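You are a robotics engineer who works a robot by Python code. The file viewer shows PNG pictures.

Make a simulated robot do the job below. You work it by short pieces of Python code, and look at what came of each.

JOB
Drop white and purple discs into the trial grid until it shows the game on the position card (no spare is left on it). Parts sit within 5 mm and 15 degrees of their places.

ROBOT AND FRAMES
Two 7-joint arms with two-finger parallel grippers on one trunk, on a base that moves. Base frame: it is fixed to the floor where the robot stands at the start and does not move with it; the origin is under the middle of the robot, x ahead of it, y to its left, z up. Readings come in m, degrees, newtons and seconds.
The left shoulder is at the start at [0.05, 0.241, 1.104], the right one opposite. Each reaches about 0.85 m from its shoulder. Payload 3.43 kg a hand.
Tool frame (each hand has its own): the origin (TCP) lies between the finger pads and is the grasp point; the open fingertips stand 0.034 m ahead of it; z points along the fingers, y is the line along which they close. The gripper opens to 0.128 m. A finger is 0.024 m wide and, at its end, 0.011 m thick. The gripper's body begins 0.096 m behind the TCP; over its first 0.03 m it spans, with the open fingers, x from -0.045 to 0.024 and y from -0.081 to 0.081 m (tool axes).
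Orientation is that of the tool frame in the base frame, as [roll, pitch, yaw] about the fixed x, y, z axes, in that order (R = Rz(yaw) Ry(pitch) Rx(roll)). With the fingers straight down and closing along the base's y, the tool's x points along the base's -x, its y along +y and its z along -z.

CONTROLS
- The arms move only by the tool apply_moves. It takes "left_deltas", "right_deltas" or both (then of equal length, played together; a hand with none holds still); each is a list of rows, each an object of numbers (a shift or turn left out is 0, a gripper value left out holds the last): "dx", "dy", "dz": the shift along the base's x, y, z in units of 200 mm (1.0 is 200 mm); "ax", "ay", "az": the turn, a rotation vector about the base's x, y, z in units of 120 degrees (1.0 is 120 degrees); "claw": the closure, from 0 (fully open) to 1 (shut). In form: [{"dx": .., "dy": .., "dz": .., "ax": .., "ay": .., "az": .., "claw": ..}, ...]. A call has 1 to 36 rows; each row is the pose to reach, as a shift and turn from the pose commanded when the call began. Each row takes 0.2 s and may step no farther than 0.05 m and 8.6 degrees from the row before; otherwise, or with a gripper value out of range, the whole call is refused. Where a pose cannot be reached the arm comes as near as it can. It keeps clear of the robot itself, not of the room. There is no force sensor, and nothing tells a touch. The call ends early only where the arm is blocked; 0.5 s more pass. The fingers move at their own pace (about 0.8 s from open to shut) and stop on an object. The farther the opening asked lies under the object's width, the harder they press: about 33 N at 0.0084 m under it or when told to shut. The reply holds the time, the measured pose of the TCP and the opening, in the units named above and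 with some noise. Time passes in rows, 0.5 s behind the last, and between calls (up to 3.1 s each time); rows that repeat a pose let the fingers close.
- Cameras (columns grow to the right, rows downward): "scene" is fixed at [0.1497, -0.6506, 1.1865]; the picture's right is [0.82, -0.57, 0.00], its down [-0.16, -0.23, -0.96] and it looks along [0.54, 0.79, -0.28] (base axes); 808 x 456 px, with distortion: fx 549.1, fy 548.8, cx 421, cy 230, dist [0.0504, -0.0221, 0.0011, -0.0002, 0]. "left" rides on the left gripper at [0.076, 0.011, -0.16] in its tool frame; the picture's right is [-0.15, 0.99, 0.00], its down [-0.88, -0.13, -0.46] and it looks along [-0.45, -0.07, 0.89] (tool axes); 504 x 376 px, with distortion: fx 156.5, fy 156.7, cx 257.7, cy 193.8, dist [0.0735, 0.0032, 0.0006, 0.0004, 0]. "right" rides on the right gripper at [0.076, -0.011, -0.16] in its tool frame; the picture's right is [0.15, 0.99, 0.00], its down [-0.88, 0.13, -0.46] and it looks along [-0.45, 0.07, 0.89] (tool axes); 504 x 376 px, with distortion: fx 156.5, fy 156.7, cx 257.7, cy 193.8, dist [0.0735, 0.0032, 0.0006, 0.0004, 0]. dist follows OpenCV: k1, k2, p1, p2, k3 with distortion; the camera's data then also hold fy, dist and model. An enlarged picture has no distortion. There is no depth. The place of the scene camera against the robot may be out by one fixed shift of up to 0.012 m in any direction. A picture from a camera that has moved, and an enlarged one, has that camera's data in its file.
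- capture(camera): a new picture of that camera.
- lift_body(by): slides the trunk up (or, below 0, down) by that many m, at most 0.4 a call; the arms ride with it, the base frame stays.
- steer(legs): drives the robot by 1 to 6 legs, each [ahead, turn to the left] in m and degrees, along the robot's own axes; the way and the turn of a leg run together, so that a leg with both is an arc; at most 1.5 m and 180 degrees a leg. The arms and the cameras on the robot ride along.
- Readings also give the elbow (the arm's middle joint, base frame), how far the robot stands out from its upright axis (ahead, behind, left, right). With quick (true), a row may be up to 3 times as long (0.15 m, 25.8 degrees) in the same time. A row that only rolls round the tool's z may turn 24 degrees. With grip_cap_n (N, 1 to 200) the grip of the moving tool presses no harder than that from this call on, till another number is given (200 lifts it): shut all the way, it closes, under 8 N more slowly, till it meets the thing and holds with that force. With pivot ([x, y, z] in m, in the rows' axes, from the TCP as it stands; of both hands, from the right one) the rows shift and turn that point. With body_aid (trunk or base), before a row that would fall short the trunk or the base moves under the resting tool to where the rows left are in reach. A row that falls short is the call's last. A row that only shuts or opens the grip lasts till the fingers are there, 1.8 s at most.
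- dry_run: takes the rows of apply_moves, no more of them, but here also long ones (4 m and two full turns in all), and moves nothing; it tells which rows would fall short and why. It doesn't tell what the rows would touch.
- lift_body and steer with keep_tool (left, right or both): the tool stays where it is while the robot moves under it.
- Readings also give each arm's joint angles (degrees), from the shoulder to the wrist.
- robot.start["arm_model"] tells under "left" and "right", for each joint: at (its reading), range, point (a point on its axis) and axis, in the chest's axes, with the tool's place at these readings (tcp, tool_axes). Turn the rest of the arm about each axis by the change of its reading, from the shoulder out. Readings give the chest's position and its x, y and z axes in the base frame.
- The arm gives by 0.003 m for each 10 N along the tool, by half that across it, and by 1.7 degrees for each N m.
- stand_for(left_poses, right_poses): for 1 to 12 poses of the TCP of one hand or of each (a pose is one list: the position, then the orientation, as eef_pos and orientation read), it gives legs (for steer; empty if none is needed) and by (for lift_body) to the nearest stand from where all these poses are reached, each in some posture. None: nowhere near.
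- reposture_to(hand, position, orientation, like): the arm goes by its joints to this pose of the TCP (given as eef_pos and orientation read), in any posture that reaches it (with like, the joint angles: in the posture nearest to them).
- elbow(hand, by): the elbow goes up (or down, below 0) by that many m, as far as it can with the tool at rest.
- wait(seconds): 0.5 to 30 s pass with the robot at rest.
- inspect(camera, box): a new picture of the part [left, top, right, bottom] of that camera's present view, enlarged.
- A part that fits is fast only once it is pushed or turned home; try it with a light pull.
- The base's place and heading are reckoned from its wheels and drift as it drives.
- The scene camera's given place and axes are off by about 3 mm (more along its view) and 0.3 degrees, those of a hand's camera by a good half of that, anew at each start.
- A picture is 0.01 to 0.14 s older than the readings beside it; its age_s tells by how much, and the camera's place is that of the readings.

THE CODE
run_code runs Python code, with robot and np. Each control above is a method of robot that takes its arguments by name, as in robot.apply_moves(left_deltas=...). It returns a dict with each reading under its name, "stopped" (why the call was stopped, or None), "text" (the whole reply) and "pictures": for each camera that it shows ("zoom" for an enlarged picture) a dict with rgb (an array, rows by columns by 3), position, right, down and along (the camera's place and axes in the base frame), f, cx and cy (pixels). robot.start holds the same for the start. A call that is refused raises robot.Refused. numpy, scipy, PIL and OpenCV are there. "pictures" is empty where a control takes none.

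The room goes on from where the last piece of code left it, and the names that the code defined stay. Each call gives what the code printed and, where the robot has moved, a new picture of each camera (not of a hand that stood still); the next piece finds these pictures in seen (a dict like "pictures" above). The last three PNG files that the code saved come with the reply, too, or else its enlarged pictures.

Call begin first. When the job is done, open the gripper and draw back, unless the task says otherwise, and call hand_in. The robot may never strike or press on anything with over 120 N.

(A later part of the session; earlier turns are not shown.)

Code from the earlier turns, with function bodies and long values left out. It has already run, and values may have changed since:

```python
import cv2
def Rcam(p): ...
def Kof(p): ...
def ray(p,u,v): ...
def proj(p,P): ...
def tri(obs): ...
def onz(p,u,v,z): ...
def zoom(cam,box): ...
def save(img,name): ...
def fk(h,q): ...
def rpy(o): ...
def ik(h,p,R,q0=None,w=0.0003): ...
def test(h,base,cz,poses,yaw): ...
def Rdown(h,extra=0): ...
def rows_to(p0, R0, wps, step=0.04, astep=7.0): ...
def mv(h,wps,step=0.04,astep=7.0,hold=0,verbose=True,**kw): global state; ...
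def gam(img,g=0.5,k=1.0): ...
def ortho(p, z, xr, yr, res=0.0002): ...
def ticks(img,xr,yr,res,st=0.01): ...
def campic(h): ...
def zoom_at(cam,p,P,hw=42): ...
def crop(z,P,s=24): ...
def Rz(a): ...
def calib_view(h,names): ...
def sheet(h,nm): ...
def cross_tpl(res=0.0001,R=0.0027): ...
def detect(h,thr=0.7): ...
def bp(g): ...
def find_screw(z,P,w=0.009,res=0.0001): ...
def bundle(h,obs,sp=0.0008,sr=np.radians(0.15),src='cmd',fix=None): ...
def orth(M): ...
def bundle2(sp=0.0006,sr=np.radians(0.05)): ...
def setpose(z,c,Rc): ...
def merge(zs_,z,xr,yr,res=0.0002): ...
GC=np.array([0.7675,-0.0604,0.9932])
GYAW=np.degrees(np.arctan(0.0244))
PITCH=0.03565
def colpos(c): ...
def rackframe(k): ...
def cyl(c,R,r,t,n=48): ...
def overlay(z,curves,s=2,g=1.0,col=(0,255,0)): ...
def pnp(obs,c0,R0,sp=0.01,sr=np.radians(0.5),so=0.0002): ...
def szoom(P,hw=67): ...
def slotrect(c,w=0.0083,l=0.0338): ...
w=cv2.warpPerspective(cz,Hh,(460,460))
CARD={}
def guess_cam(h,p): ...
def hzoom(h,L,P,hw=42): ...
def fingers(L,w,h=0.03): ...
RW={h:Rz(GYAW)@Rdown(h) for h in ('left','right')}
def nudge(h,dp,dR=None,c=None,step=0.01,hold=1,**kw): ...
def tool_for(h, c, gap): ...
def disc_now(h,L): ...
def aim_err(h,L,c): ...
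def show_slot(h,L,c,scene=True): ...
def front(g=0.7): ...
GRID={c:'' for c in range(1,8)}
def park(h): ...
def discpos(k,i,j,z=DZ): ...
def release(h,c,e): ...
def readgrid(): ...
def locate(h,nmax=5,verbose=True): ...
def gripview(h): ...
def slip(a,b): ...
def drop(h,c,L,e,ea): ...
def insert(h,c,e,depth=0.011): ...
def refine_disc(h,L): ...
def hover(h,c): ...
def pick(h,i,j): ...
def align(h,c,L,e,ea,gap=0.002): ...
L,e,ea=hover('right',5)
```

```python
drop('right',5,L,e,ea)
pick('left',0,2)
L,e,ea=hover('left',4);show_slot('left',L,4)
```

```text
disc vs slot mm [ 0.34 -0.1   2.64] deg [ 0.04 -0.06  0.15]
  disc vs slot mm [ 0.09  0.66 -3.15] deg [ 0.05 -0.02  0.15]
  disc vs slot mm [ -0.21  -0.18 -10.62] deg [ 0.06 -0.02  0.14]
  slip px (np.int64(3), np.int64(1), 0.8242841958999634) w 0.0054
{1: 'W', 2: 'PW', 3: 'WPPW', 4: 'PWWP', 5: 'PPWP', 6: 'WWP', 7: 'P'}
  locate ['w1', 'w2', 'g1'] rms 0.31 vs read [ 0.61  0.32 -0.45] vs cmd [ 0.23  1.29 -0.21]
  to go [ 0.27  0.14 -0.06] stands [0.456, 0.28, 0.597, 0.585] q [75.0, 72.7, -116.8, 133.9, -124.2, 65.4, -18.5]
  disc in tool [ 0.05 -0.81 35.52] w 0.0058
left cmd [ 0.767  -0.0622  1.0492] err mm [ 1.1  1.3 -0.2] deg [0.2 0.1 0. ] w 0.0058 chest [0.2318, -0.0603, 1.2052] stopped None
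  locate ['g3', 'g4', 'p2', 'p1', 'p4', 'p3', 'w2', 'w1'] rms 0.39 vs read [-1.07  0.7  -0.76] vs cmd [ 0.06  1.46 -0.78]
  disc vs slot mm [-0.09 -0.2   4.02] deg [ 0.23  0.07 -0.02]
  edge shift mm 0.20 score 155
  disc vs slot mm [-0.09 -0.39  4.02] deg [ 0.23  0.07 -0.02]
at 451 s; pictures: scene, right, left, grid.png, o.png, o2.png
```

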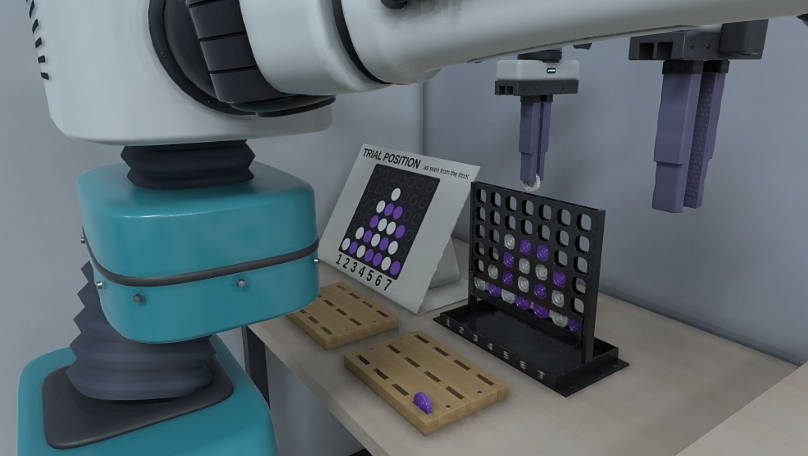

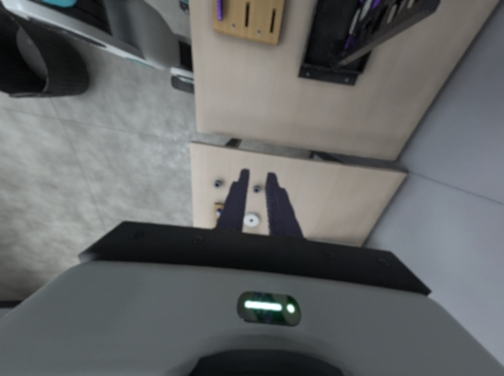

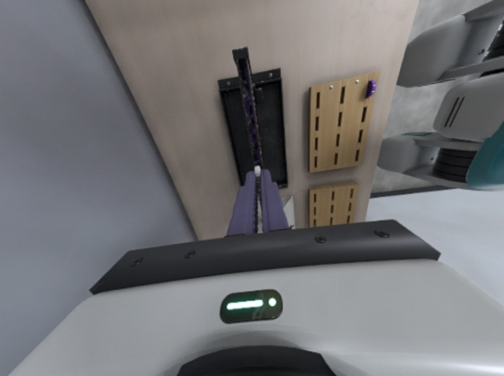

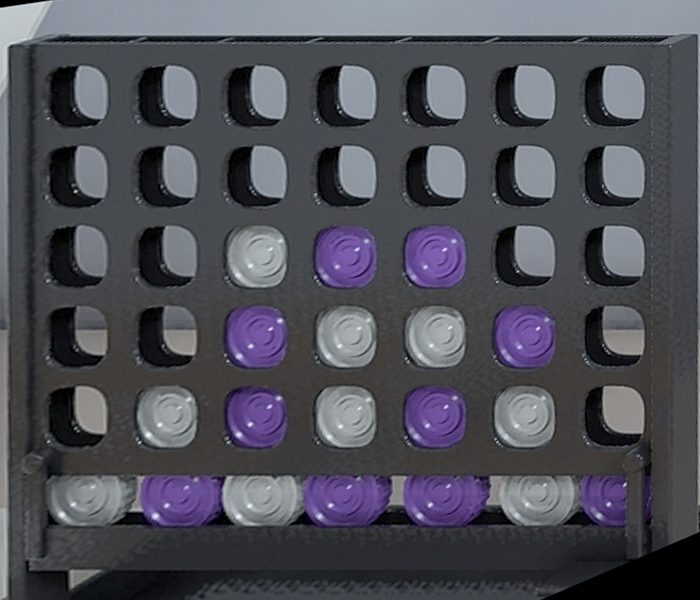

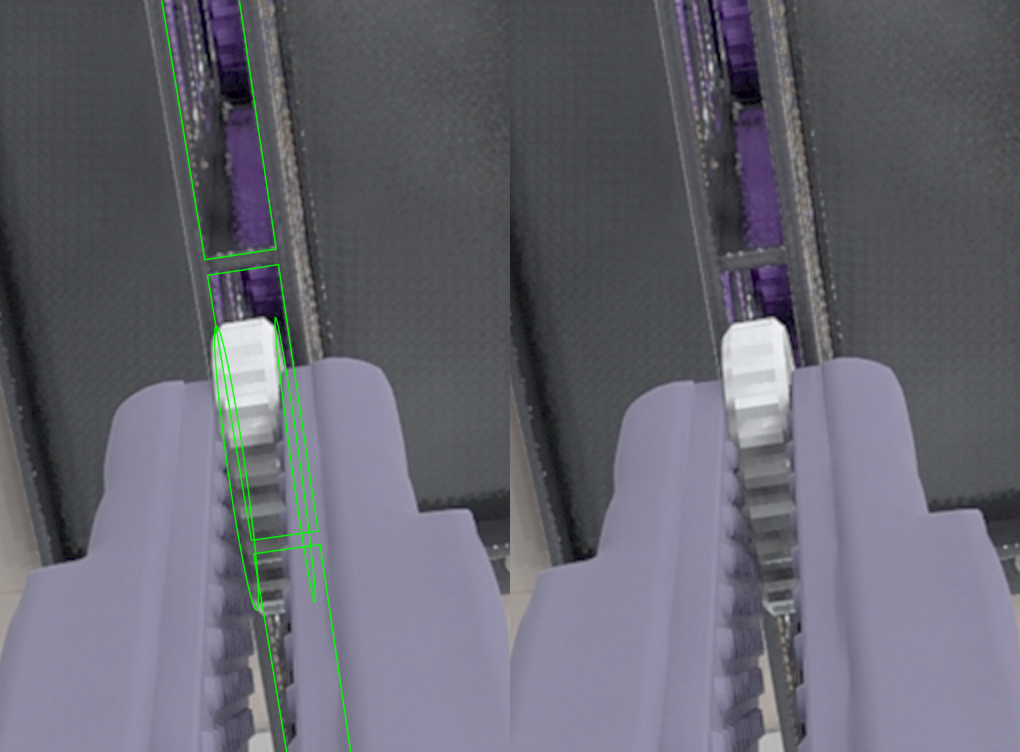

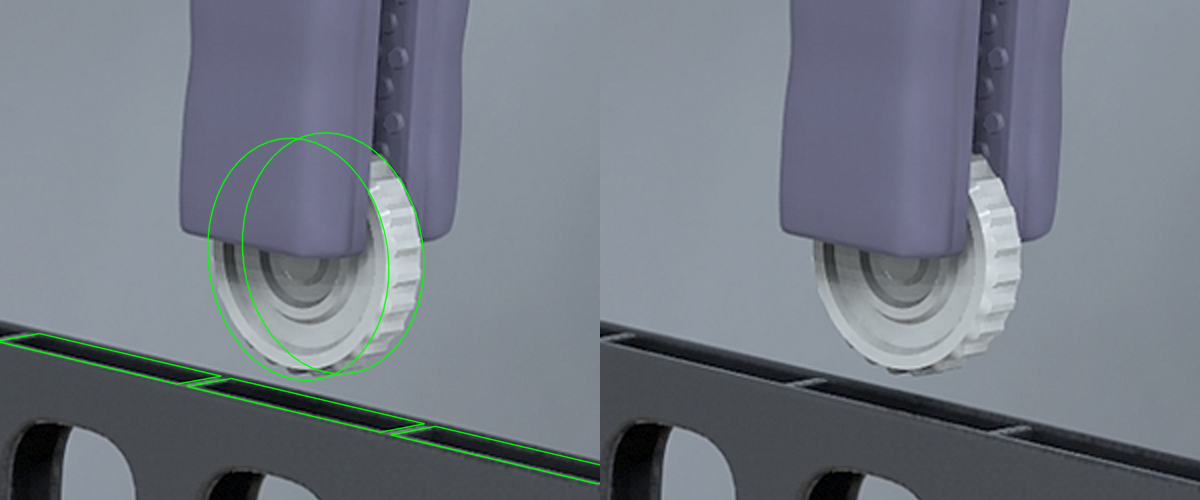

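```python
drop('left',4,L,e,ea)
mv('right',[([0.58,-0.16,0.98],RW['right'],None),([0.56,-0.14,0.87],None,None)],hold=2)
L=locate('right')
def frontmap(z,xo,zr=(0.79,0.97),yr=(-0.135,0.135),res=0.0002):
    ys=np.arange(yr[1],yr[0],-res);zs_=np.arange(zr[1],zr[0],-res)
    Z,Y=np.meshgrid(zs_,ys,indexing='ij');P=np.stack([np.full_like(Y,xo),Y,Z],-1).reshape(-1,3)@Rz(GYAW).T+[GC[0],GC[1],0]
    C=(P-z['position'])@Rcam(z).T;uv=(C[:,:2]/C[:,2:]*z['f']+[z['cx'],z['cy']]).reshape(Z.shape+(2,)).astype(np.float32)
    return cv2.remap(np.ascontiguousarray(z['rgb']),uv[...,0],uv[...,1],cv2.INTER_CUBIC)
out=None
for c,zc in [(4,0.93),(4,0.87),(2,0.86),(6,0.86),(3,0.89),(1.5,0.82),(4,0.82),(6.5,0.82)]:
    P=colpos(c);P[2]=zc;z=zoom_at('right',L['pic'],P,56)
    if z is None: continue
    o=frontmap(setpose(z,*L['cam']),-0.003)
    if out is None: out=o
    else:
        m=cv2.erode((o.sum(2)>0).astype(np.uint8),np.ones((9,9)))>0;out[m]=o[m]
out=gam(out,0.65)
for c in range(1,8):
    for r_ in range(len(GRID[c])):
        u=int((0.135-(4-c)*PITCH)/0.0002);v=int((0.97-(0.8135+0.032*r_))/0.0002)
        cv2.circle(out,(u,v),25,(0,255,0),1,cv2.LINE_AA)
save(out,'o.png')
```

```text
disc vs slot mm [0.67 0.36 2.65] deg [ 0.21  0.08 -0.02]
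  disc vs slot mm [-0.74  0.19  1.65] deg [ 0.21  0.06 -0.04]
  disc vs slot mm [-0.   -0.53  1.47] deg [ 0.23  0.09 -0.04]
  disc vs slot mm [ 0.26 -0.12 -3.  ] deg [ 0.21  0.04 -0.03]
  disc vs slot mm [  0.3    0.24 -11.24] deg [ 0.22  0.08 -0.04]
  slip px (np.int64(0), np.int64(0), 0.9389835000038147) w 0.0058
{1: 'W', 2: 'PW', 3: 'WPPW', 4: 'PWWPW', 5: 'PPWP', 6: 'WWP', 7: 'P'}
right cmd [ 0.56 -0.14  0.87] err mm [ 0.5 -0.9  0.1] deg [-0.2  -0.11  0.2 ] w 0.0214 chest [0.2335, -0.0583, 1.2026] stopped None
  locate ['p3', 'p4', 'g3'] rms 0.81 vs read [-0.1   1.15 -0.74] vs cmd [ 0.46  1.09 -1.11]
at 463 s; pictures: scene, right, left, grid.png, o.png
```

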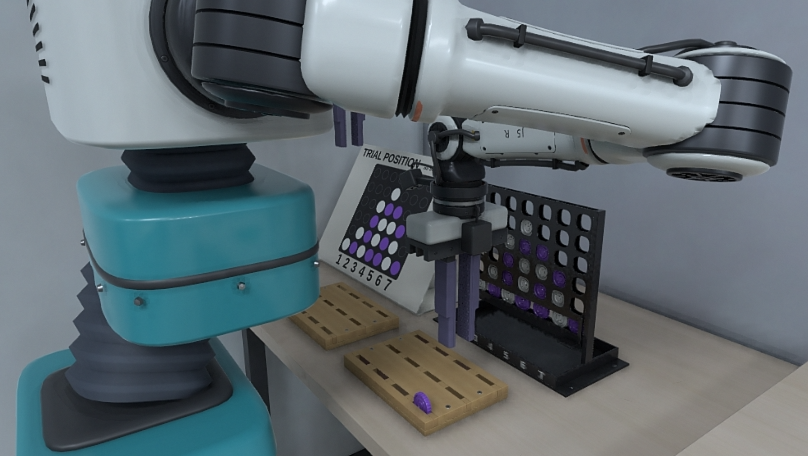

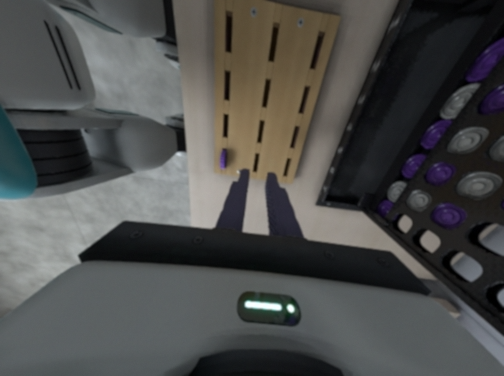

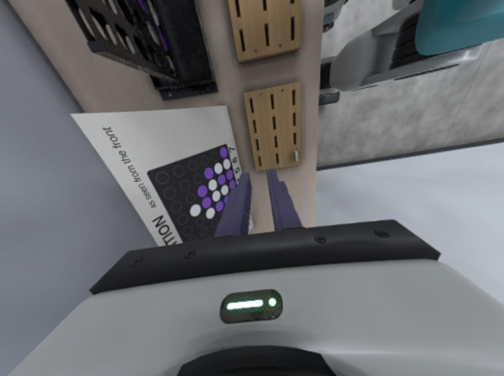

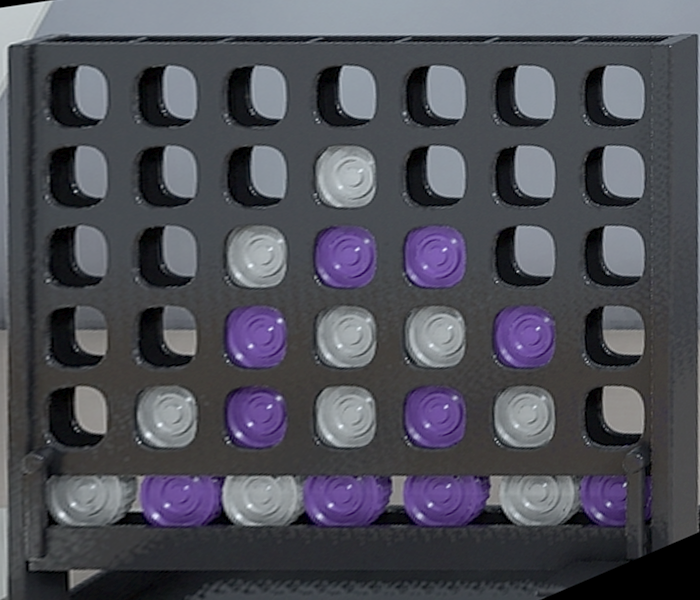

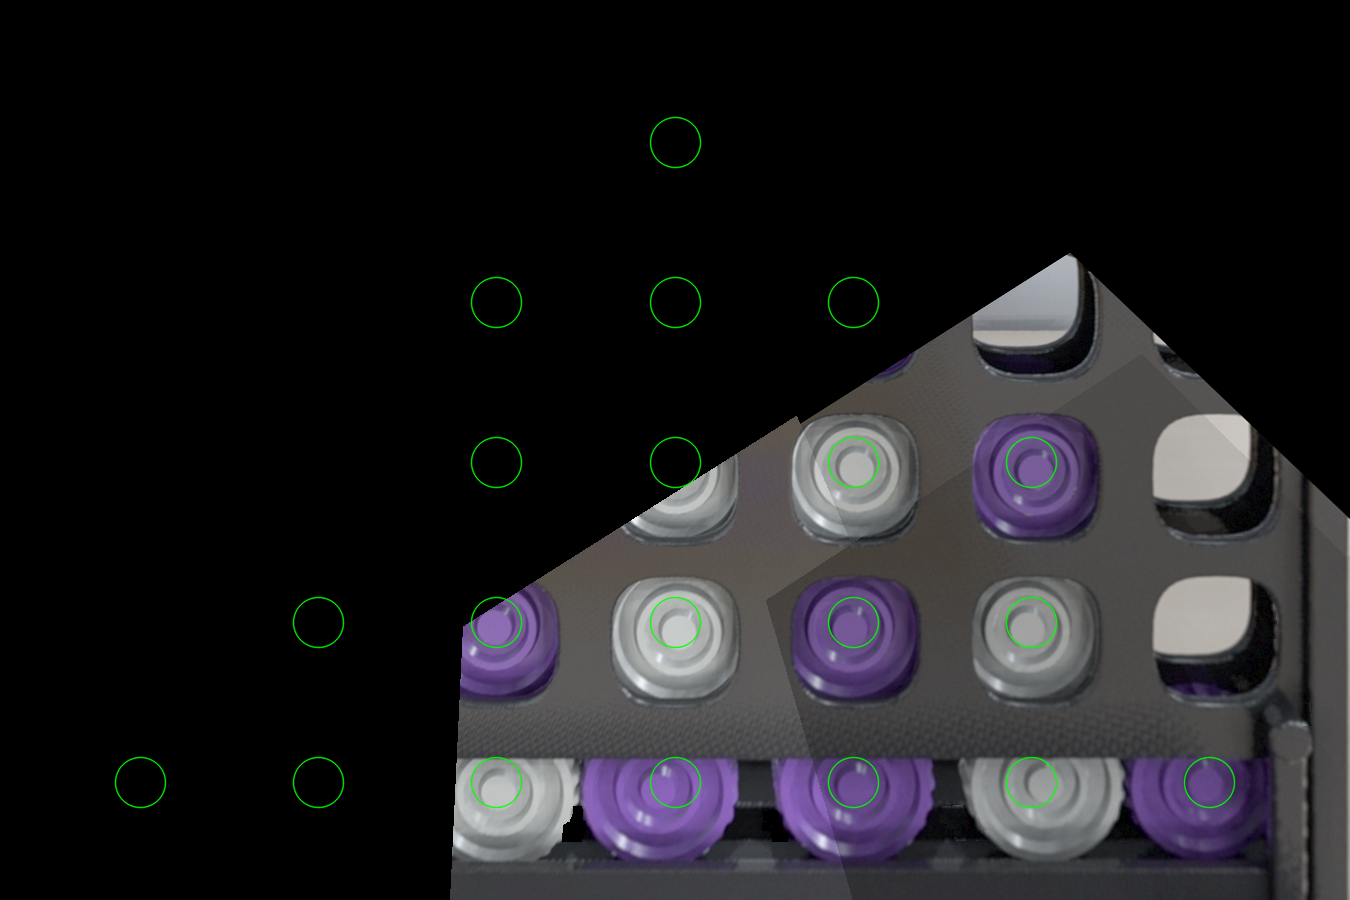

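```python
mv('right',[([0.59,-0.01,0.97],None,None)],hold=2)
L=locate('right');out=None
for c,zc in [(4,0.94),(5,0.91),(4,0.87),(2,0.86),(6,0.86),(3,0.9),(1.5,0.82),(4,0.82),(6.5,0.82)]:
    P=colpos(c);P[2]=zc;z=zoom_at('right',L['pic'],P,50)
    if z is None: continue
    o=frontmap(setpose(z,*L['cam']),-0.003)
    if out is None: out=o
    else:
        m=cv2.erode((o.sum(2)>0).astype(np.uint8),np.ones((9,9)))>0;out[m]=o[m]
out=gam(out,0.65)
for c in range(1,8):
    for r_ in range(len(GRID[c])):
        cv2.circle(out,(int((0.135-(4-c)*PITCH)/0.0002),int((0.97-(0.8135+0.032*r_))/0.0002)),25,(0,255,0),1,cv2.LINE_AA)
save(out,'o.png')
mv('right',[([0.58,-0.12,1.10],None,None),([0.57,-0.36,1.14],None,0.0)],hold=3,grip_cap_n=200)
mv('left',[([0.56,0.17,1.14],None,0.0)],hold=4,grip_cap_n=200)
r=robot.wait(seconds=3);print(r['text'])
f,z=front();save(np.hstack([cv2.resize(w,(600,600)),gam(f,0.7)]),'grid.png')
save(zoom('left',[215,70,330,190])['rgb'],'o2.png');print(GRID,CARD)
```

```text
right cmd [ 0.59 -0.01  0.97] err mm [ 0.8 -2.4 -0.5] deg [-0.2  -0.11  0.2 ] w 0.0214 chest [0.2335, -0.0587, 1.2026] stopped None
  locate ['p4', 'w2', 'p3', 'w1', 'g1', 'g2'] rms 0.34 vs read [ 0.29  0.63 -0.81] vs cmd [ 1.52 -0.63 -1.18]
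right cmd [ 0.57 -0.36  1.14] err mm [ 2.4 -2.1  1.2] deg [-0.   0.1  0. ] w 0.1281 chest [0.2336, -0.0587, 1.2056] stopped None
left cmd [0.56 0.17 1.14] err mm [0.5 3.2 0.5] deg [ 0.  -0.   0.1] w 0.1277 chest [0.2337, -0.0585, 1.2056] stopped None
clock: 471.7
left_eef_pos: [0.5605, 0.1732, 1.1404]
left_orientation: [-180.0, 0.0, -88.5]
left_width: 0.1277
left_joint angles: [120.0, 58.8, -88.1, 123.2, -61.3, 103.8, -20.1]
left_elbow: [0.4381, 0.4373, 1.2959]
right_eef_pos: [0.5726, -0.3616, 1.1412]
right_orientation: [-179.9, 0.0, 91.4]
right_width: 0.1281
right_joint angles: [110.8, 67.8, -78.7, 119.3, -66.8, 112.1, -34.7]
right_elbow: [0.4072, -0.5808, 1.2579]
trunk travel left (down, up): [-0.377, 0.024]
robot x, y, heading: [0.2332, -0.0586, -0.4]
stands out: [0.422, 0.28, 0.555, 0.586]
chest position: [0.2337, -0.0586, 1.2056]
chest axes: [[1.0, -0.0036, 0.0], [0.0036, 1.0, 0.0], [0.0, 0.0, 1.0]]
{1: 'W', 2: 'PW', 3: 'WPPW', 4: 'PWWPW', 5: 'PPWP', 6: 'WWP', 7: 'P'} {1: 'W.....', 2: 'PW....', 3: 'WPPW..', 4: 'PWWPW.', 5: 'PPWP..', 6: 'WWP...', 7: 'P.....'}
at 472 s; pictures: scene, right, left, o.png, grid.png, o2.png
```

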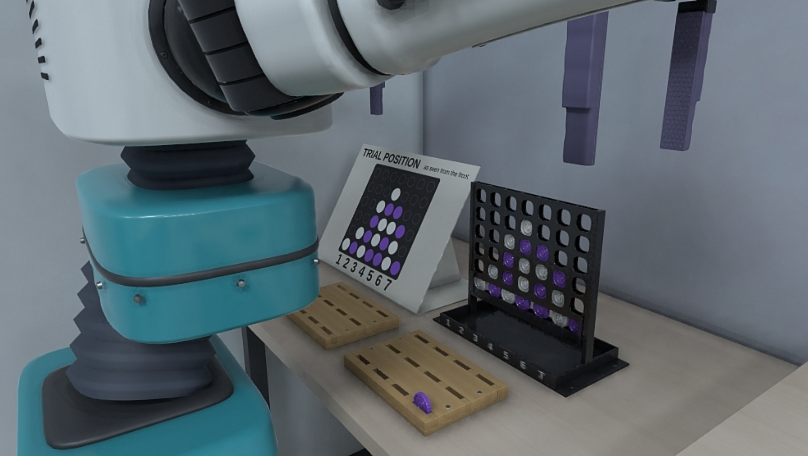

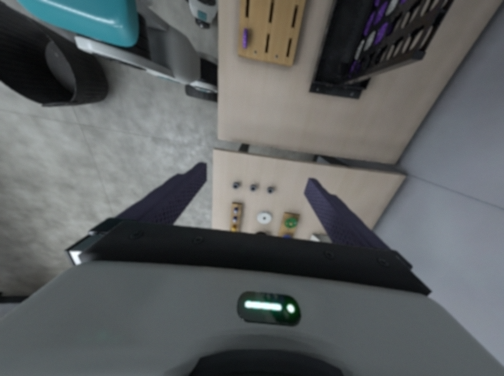

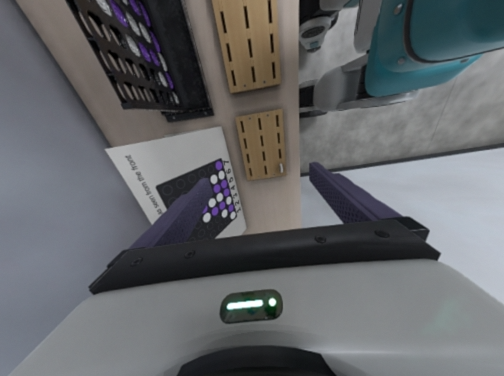

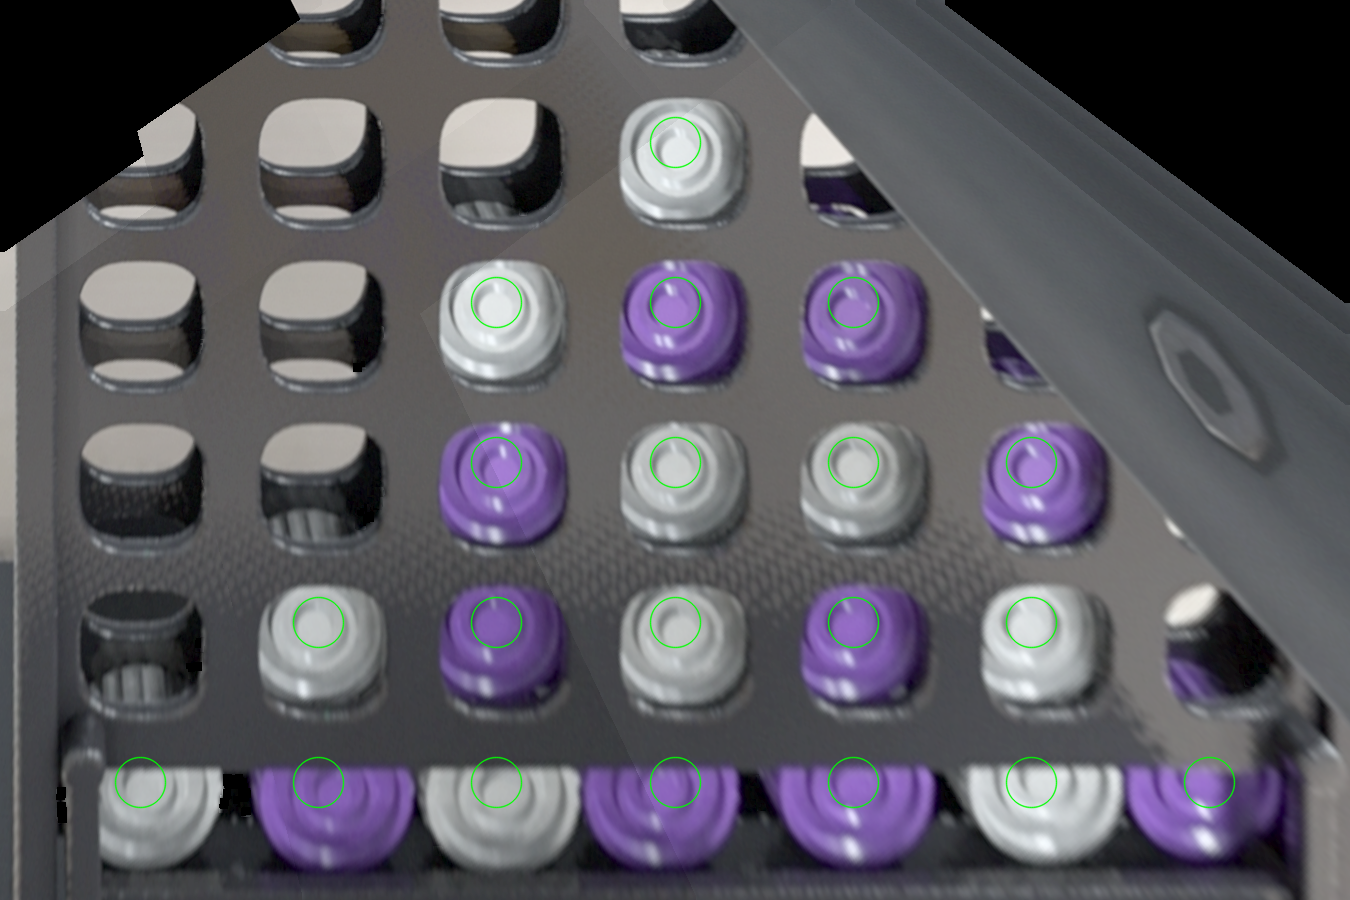

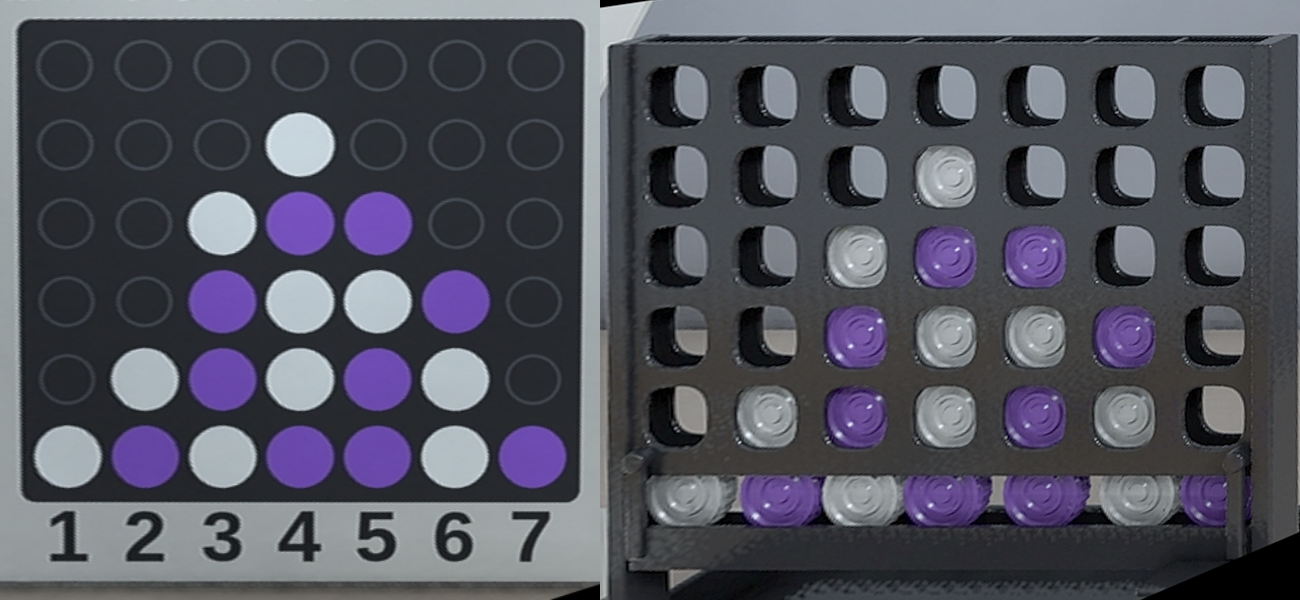

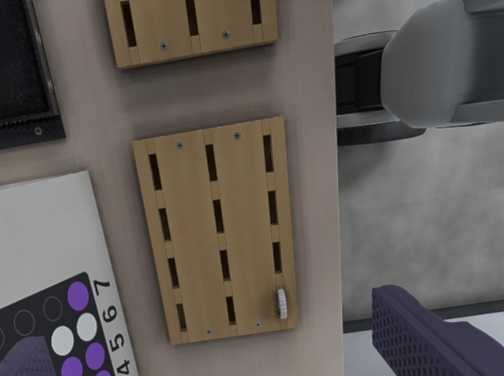

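Request:
hand_in()

```text
Handed in.
```

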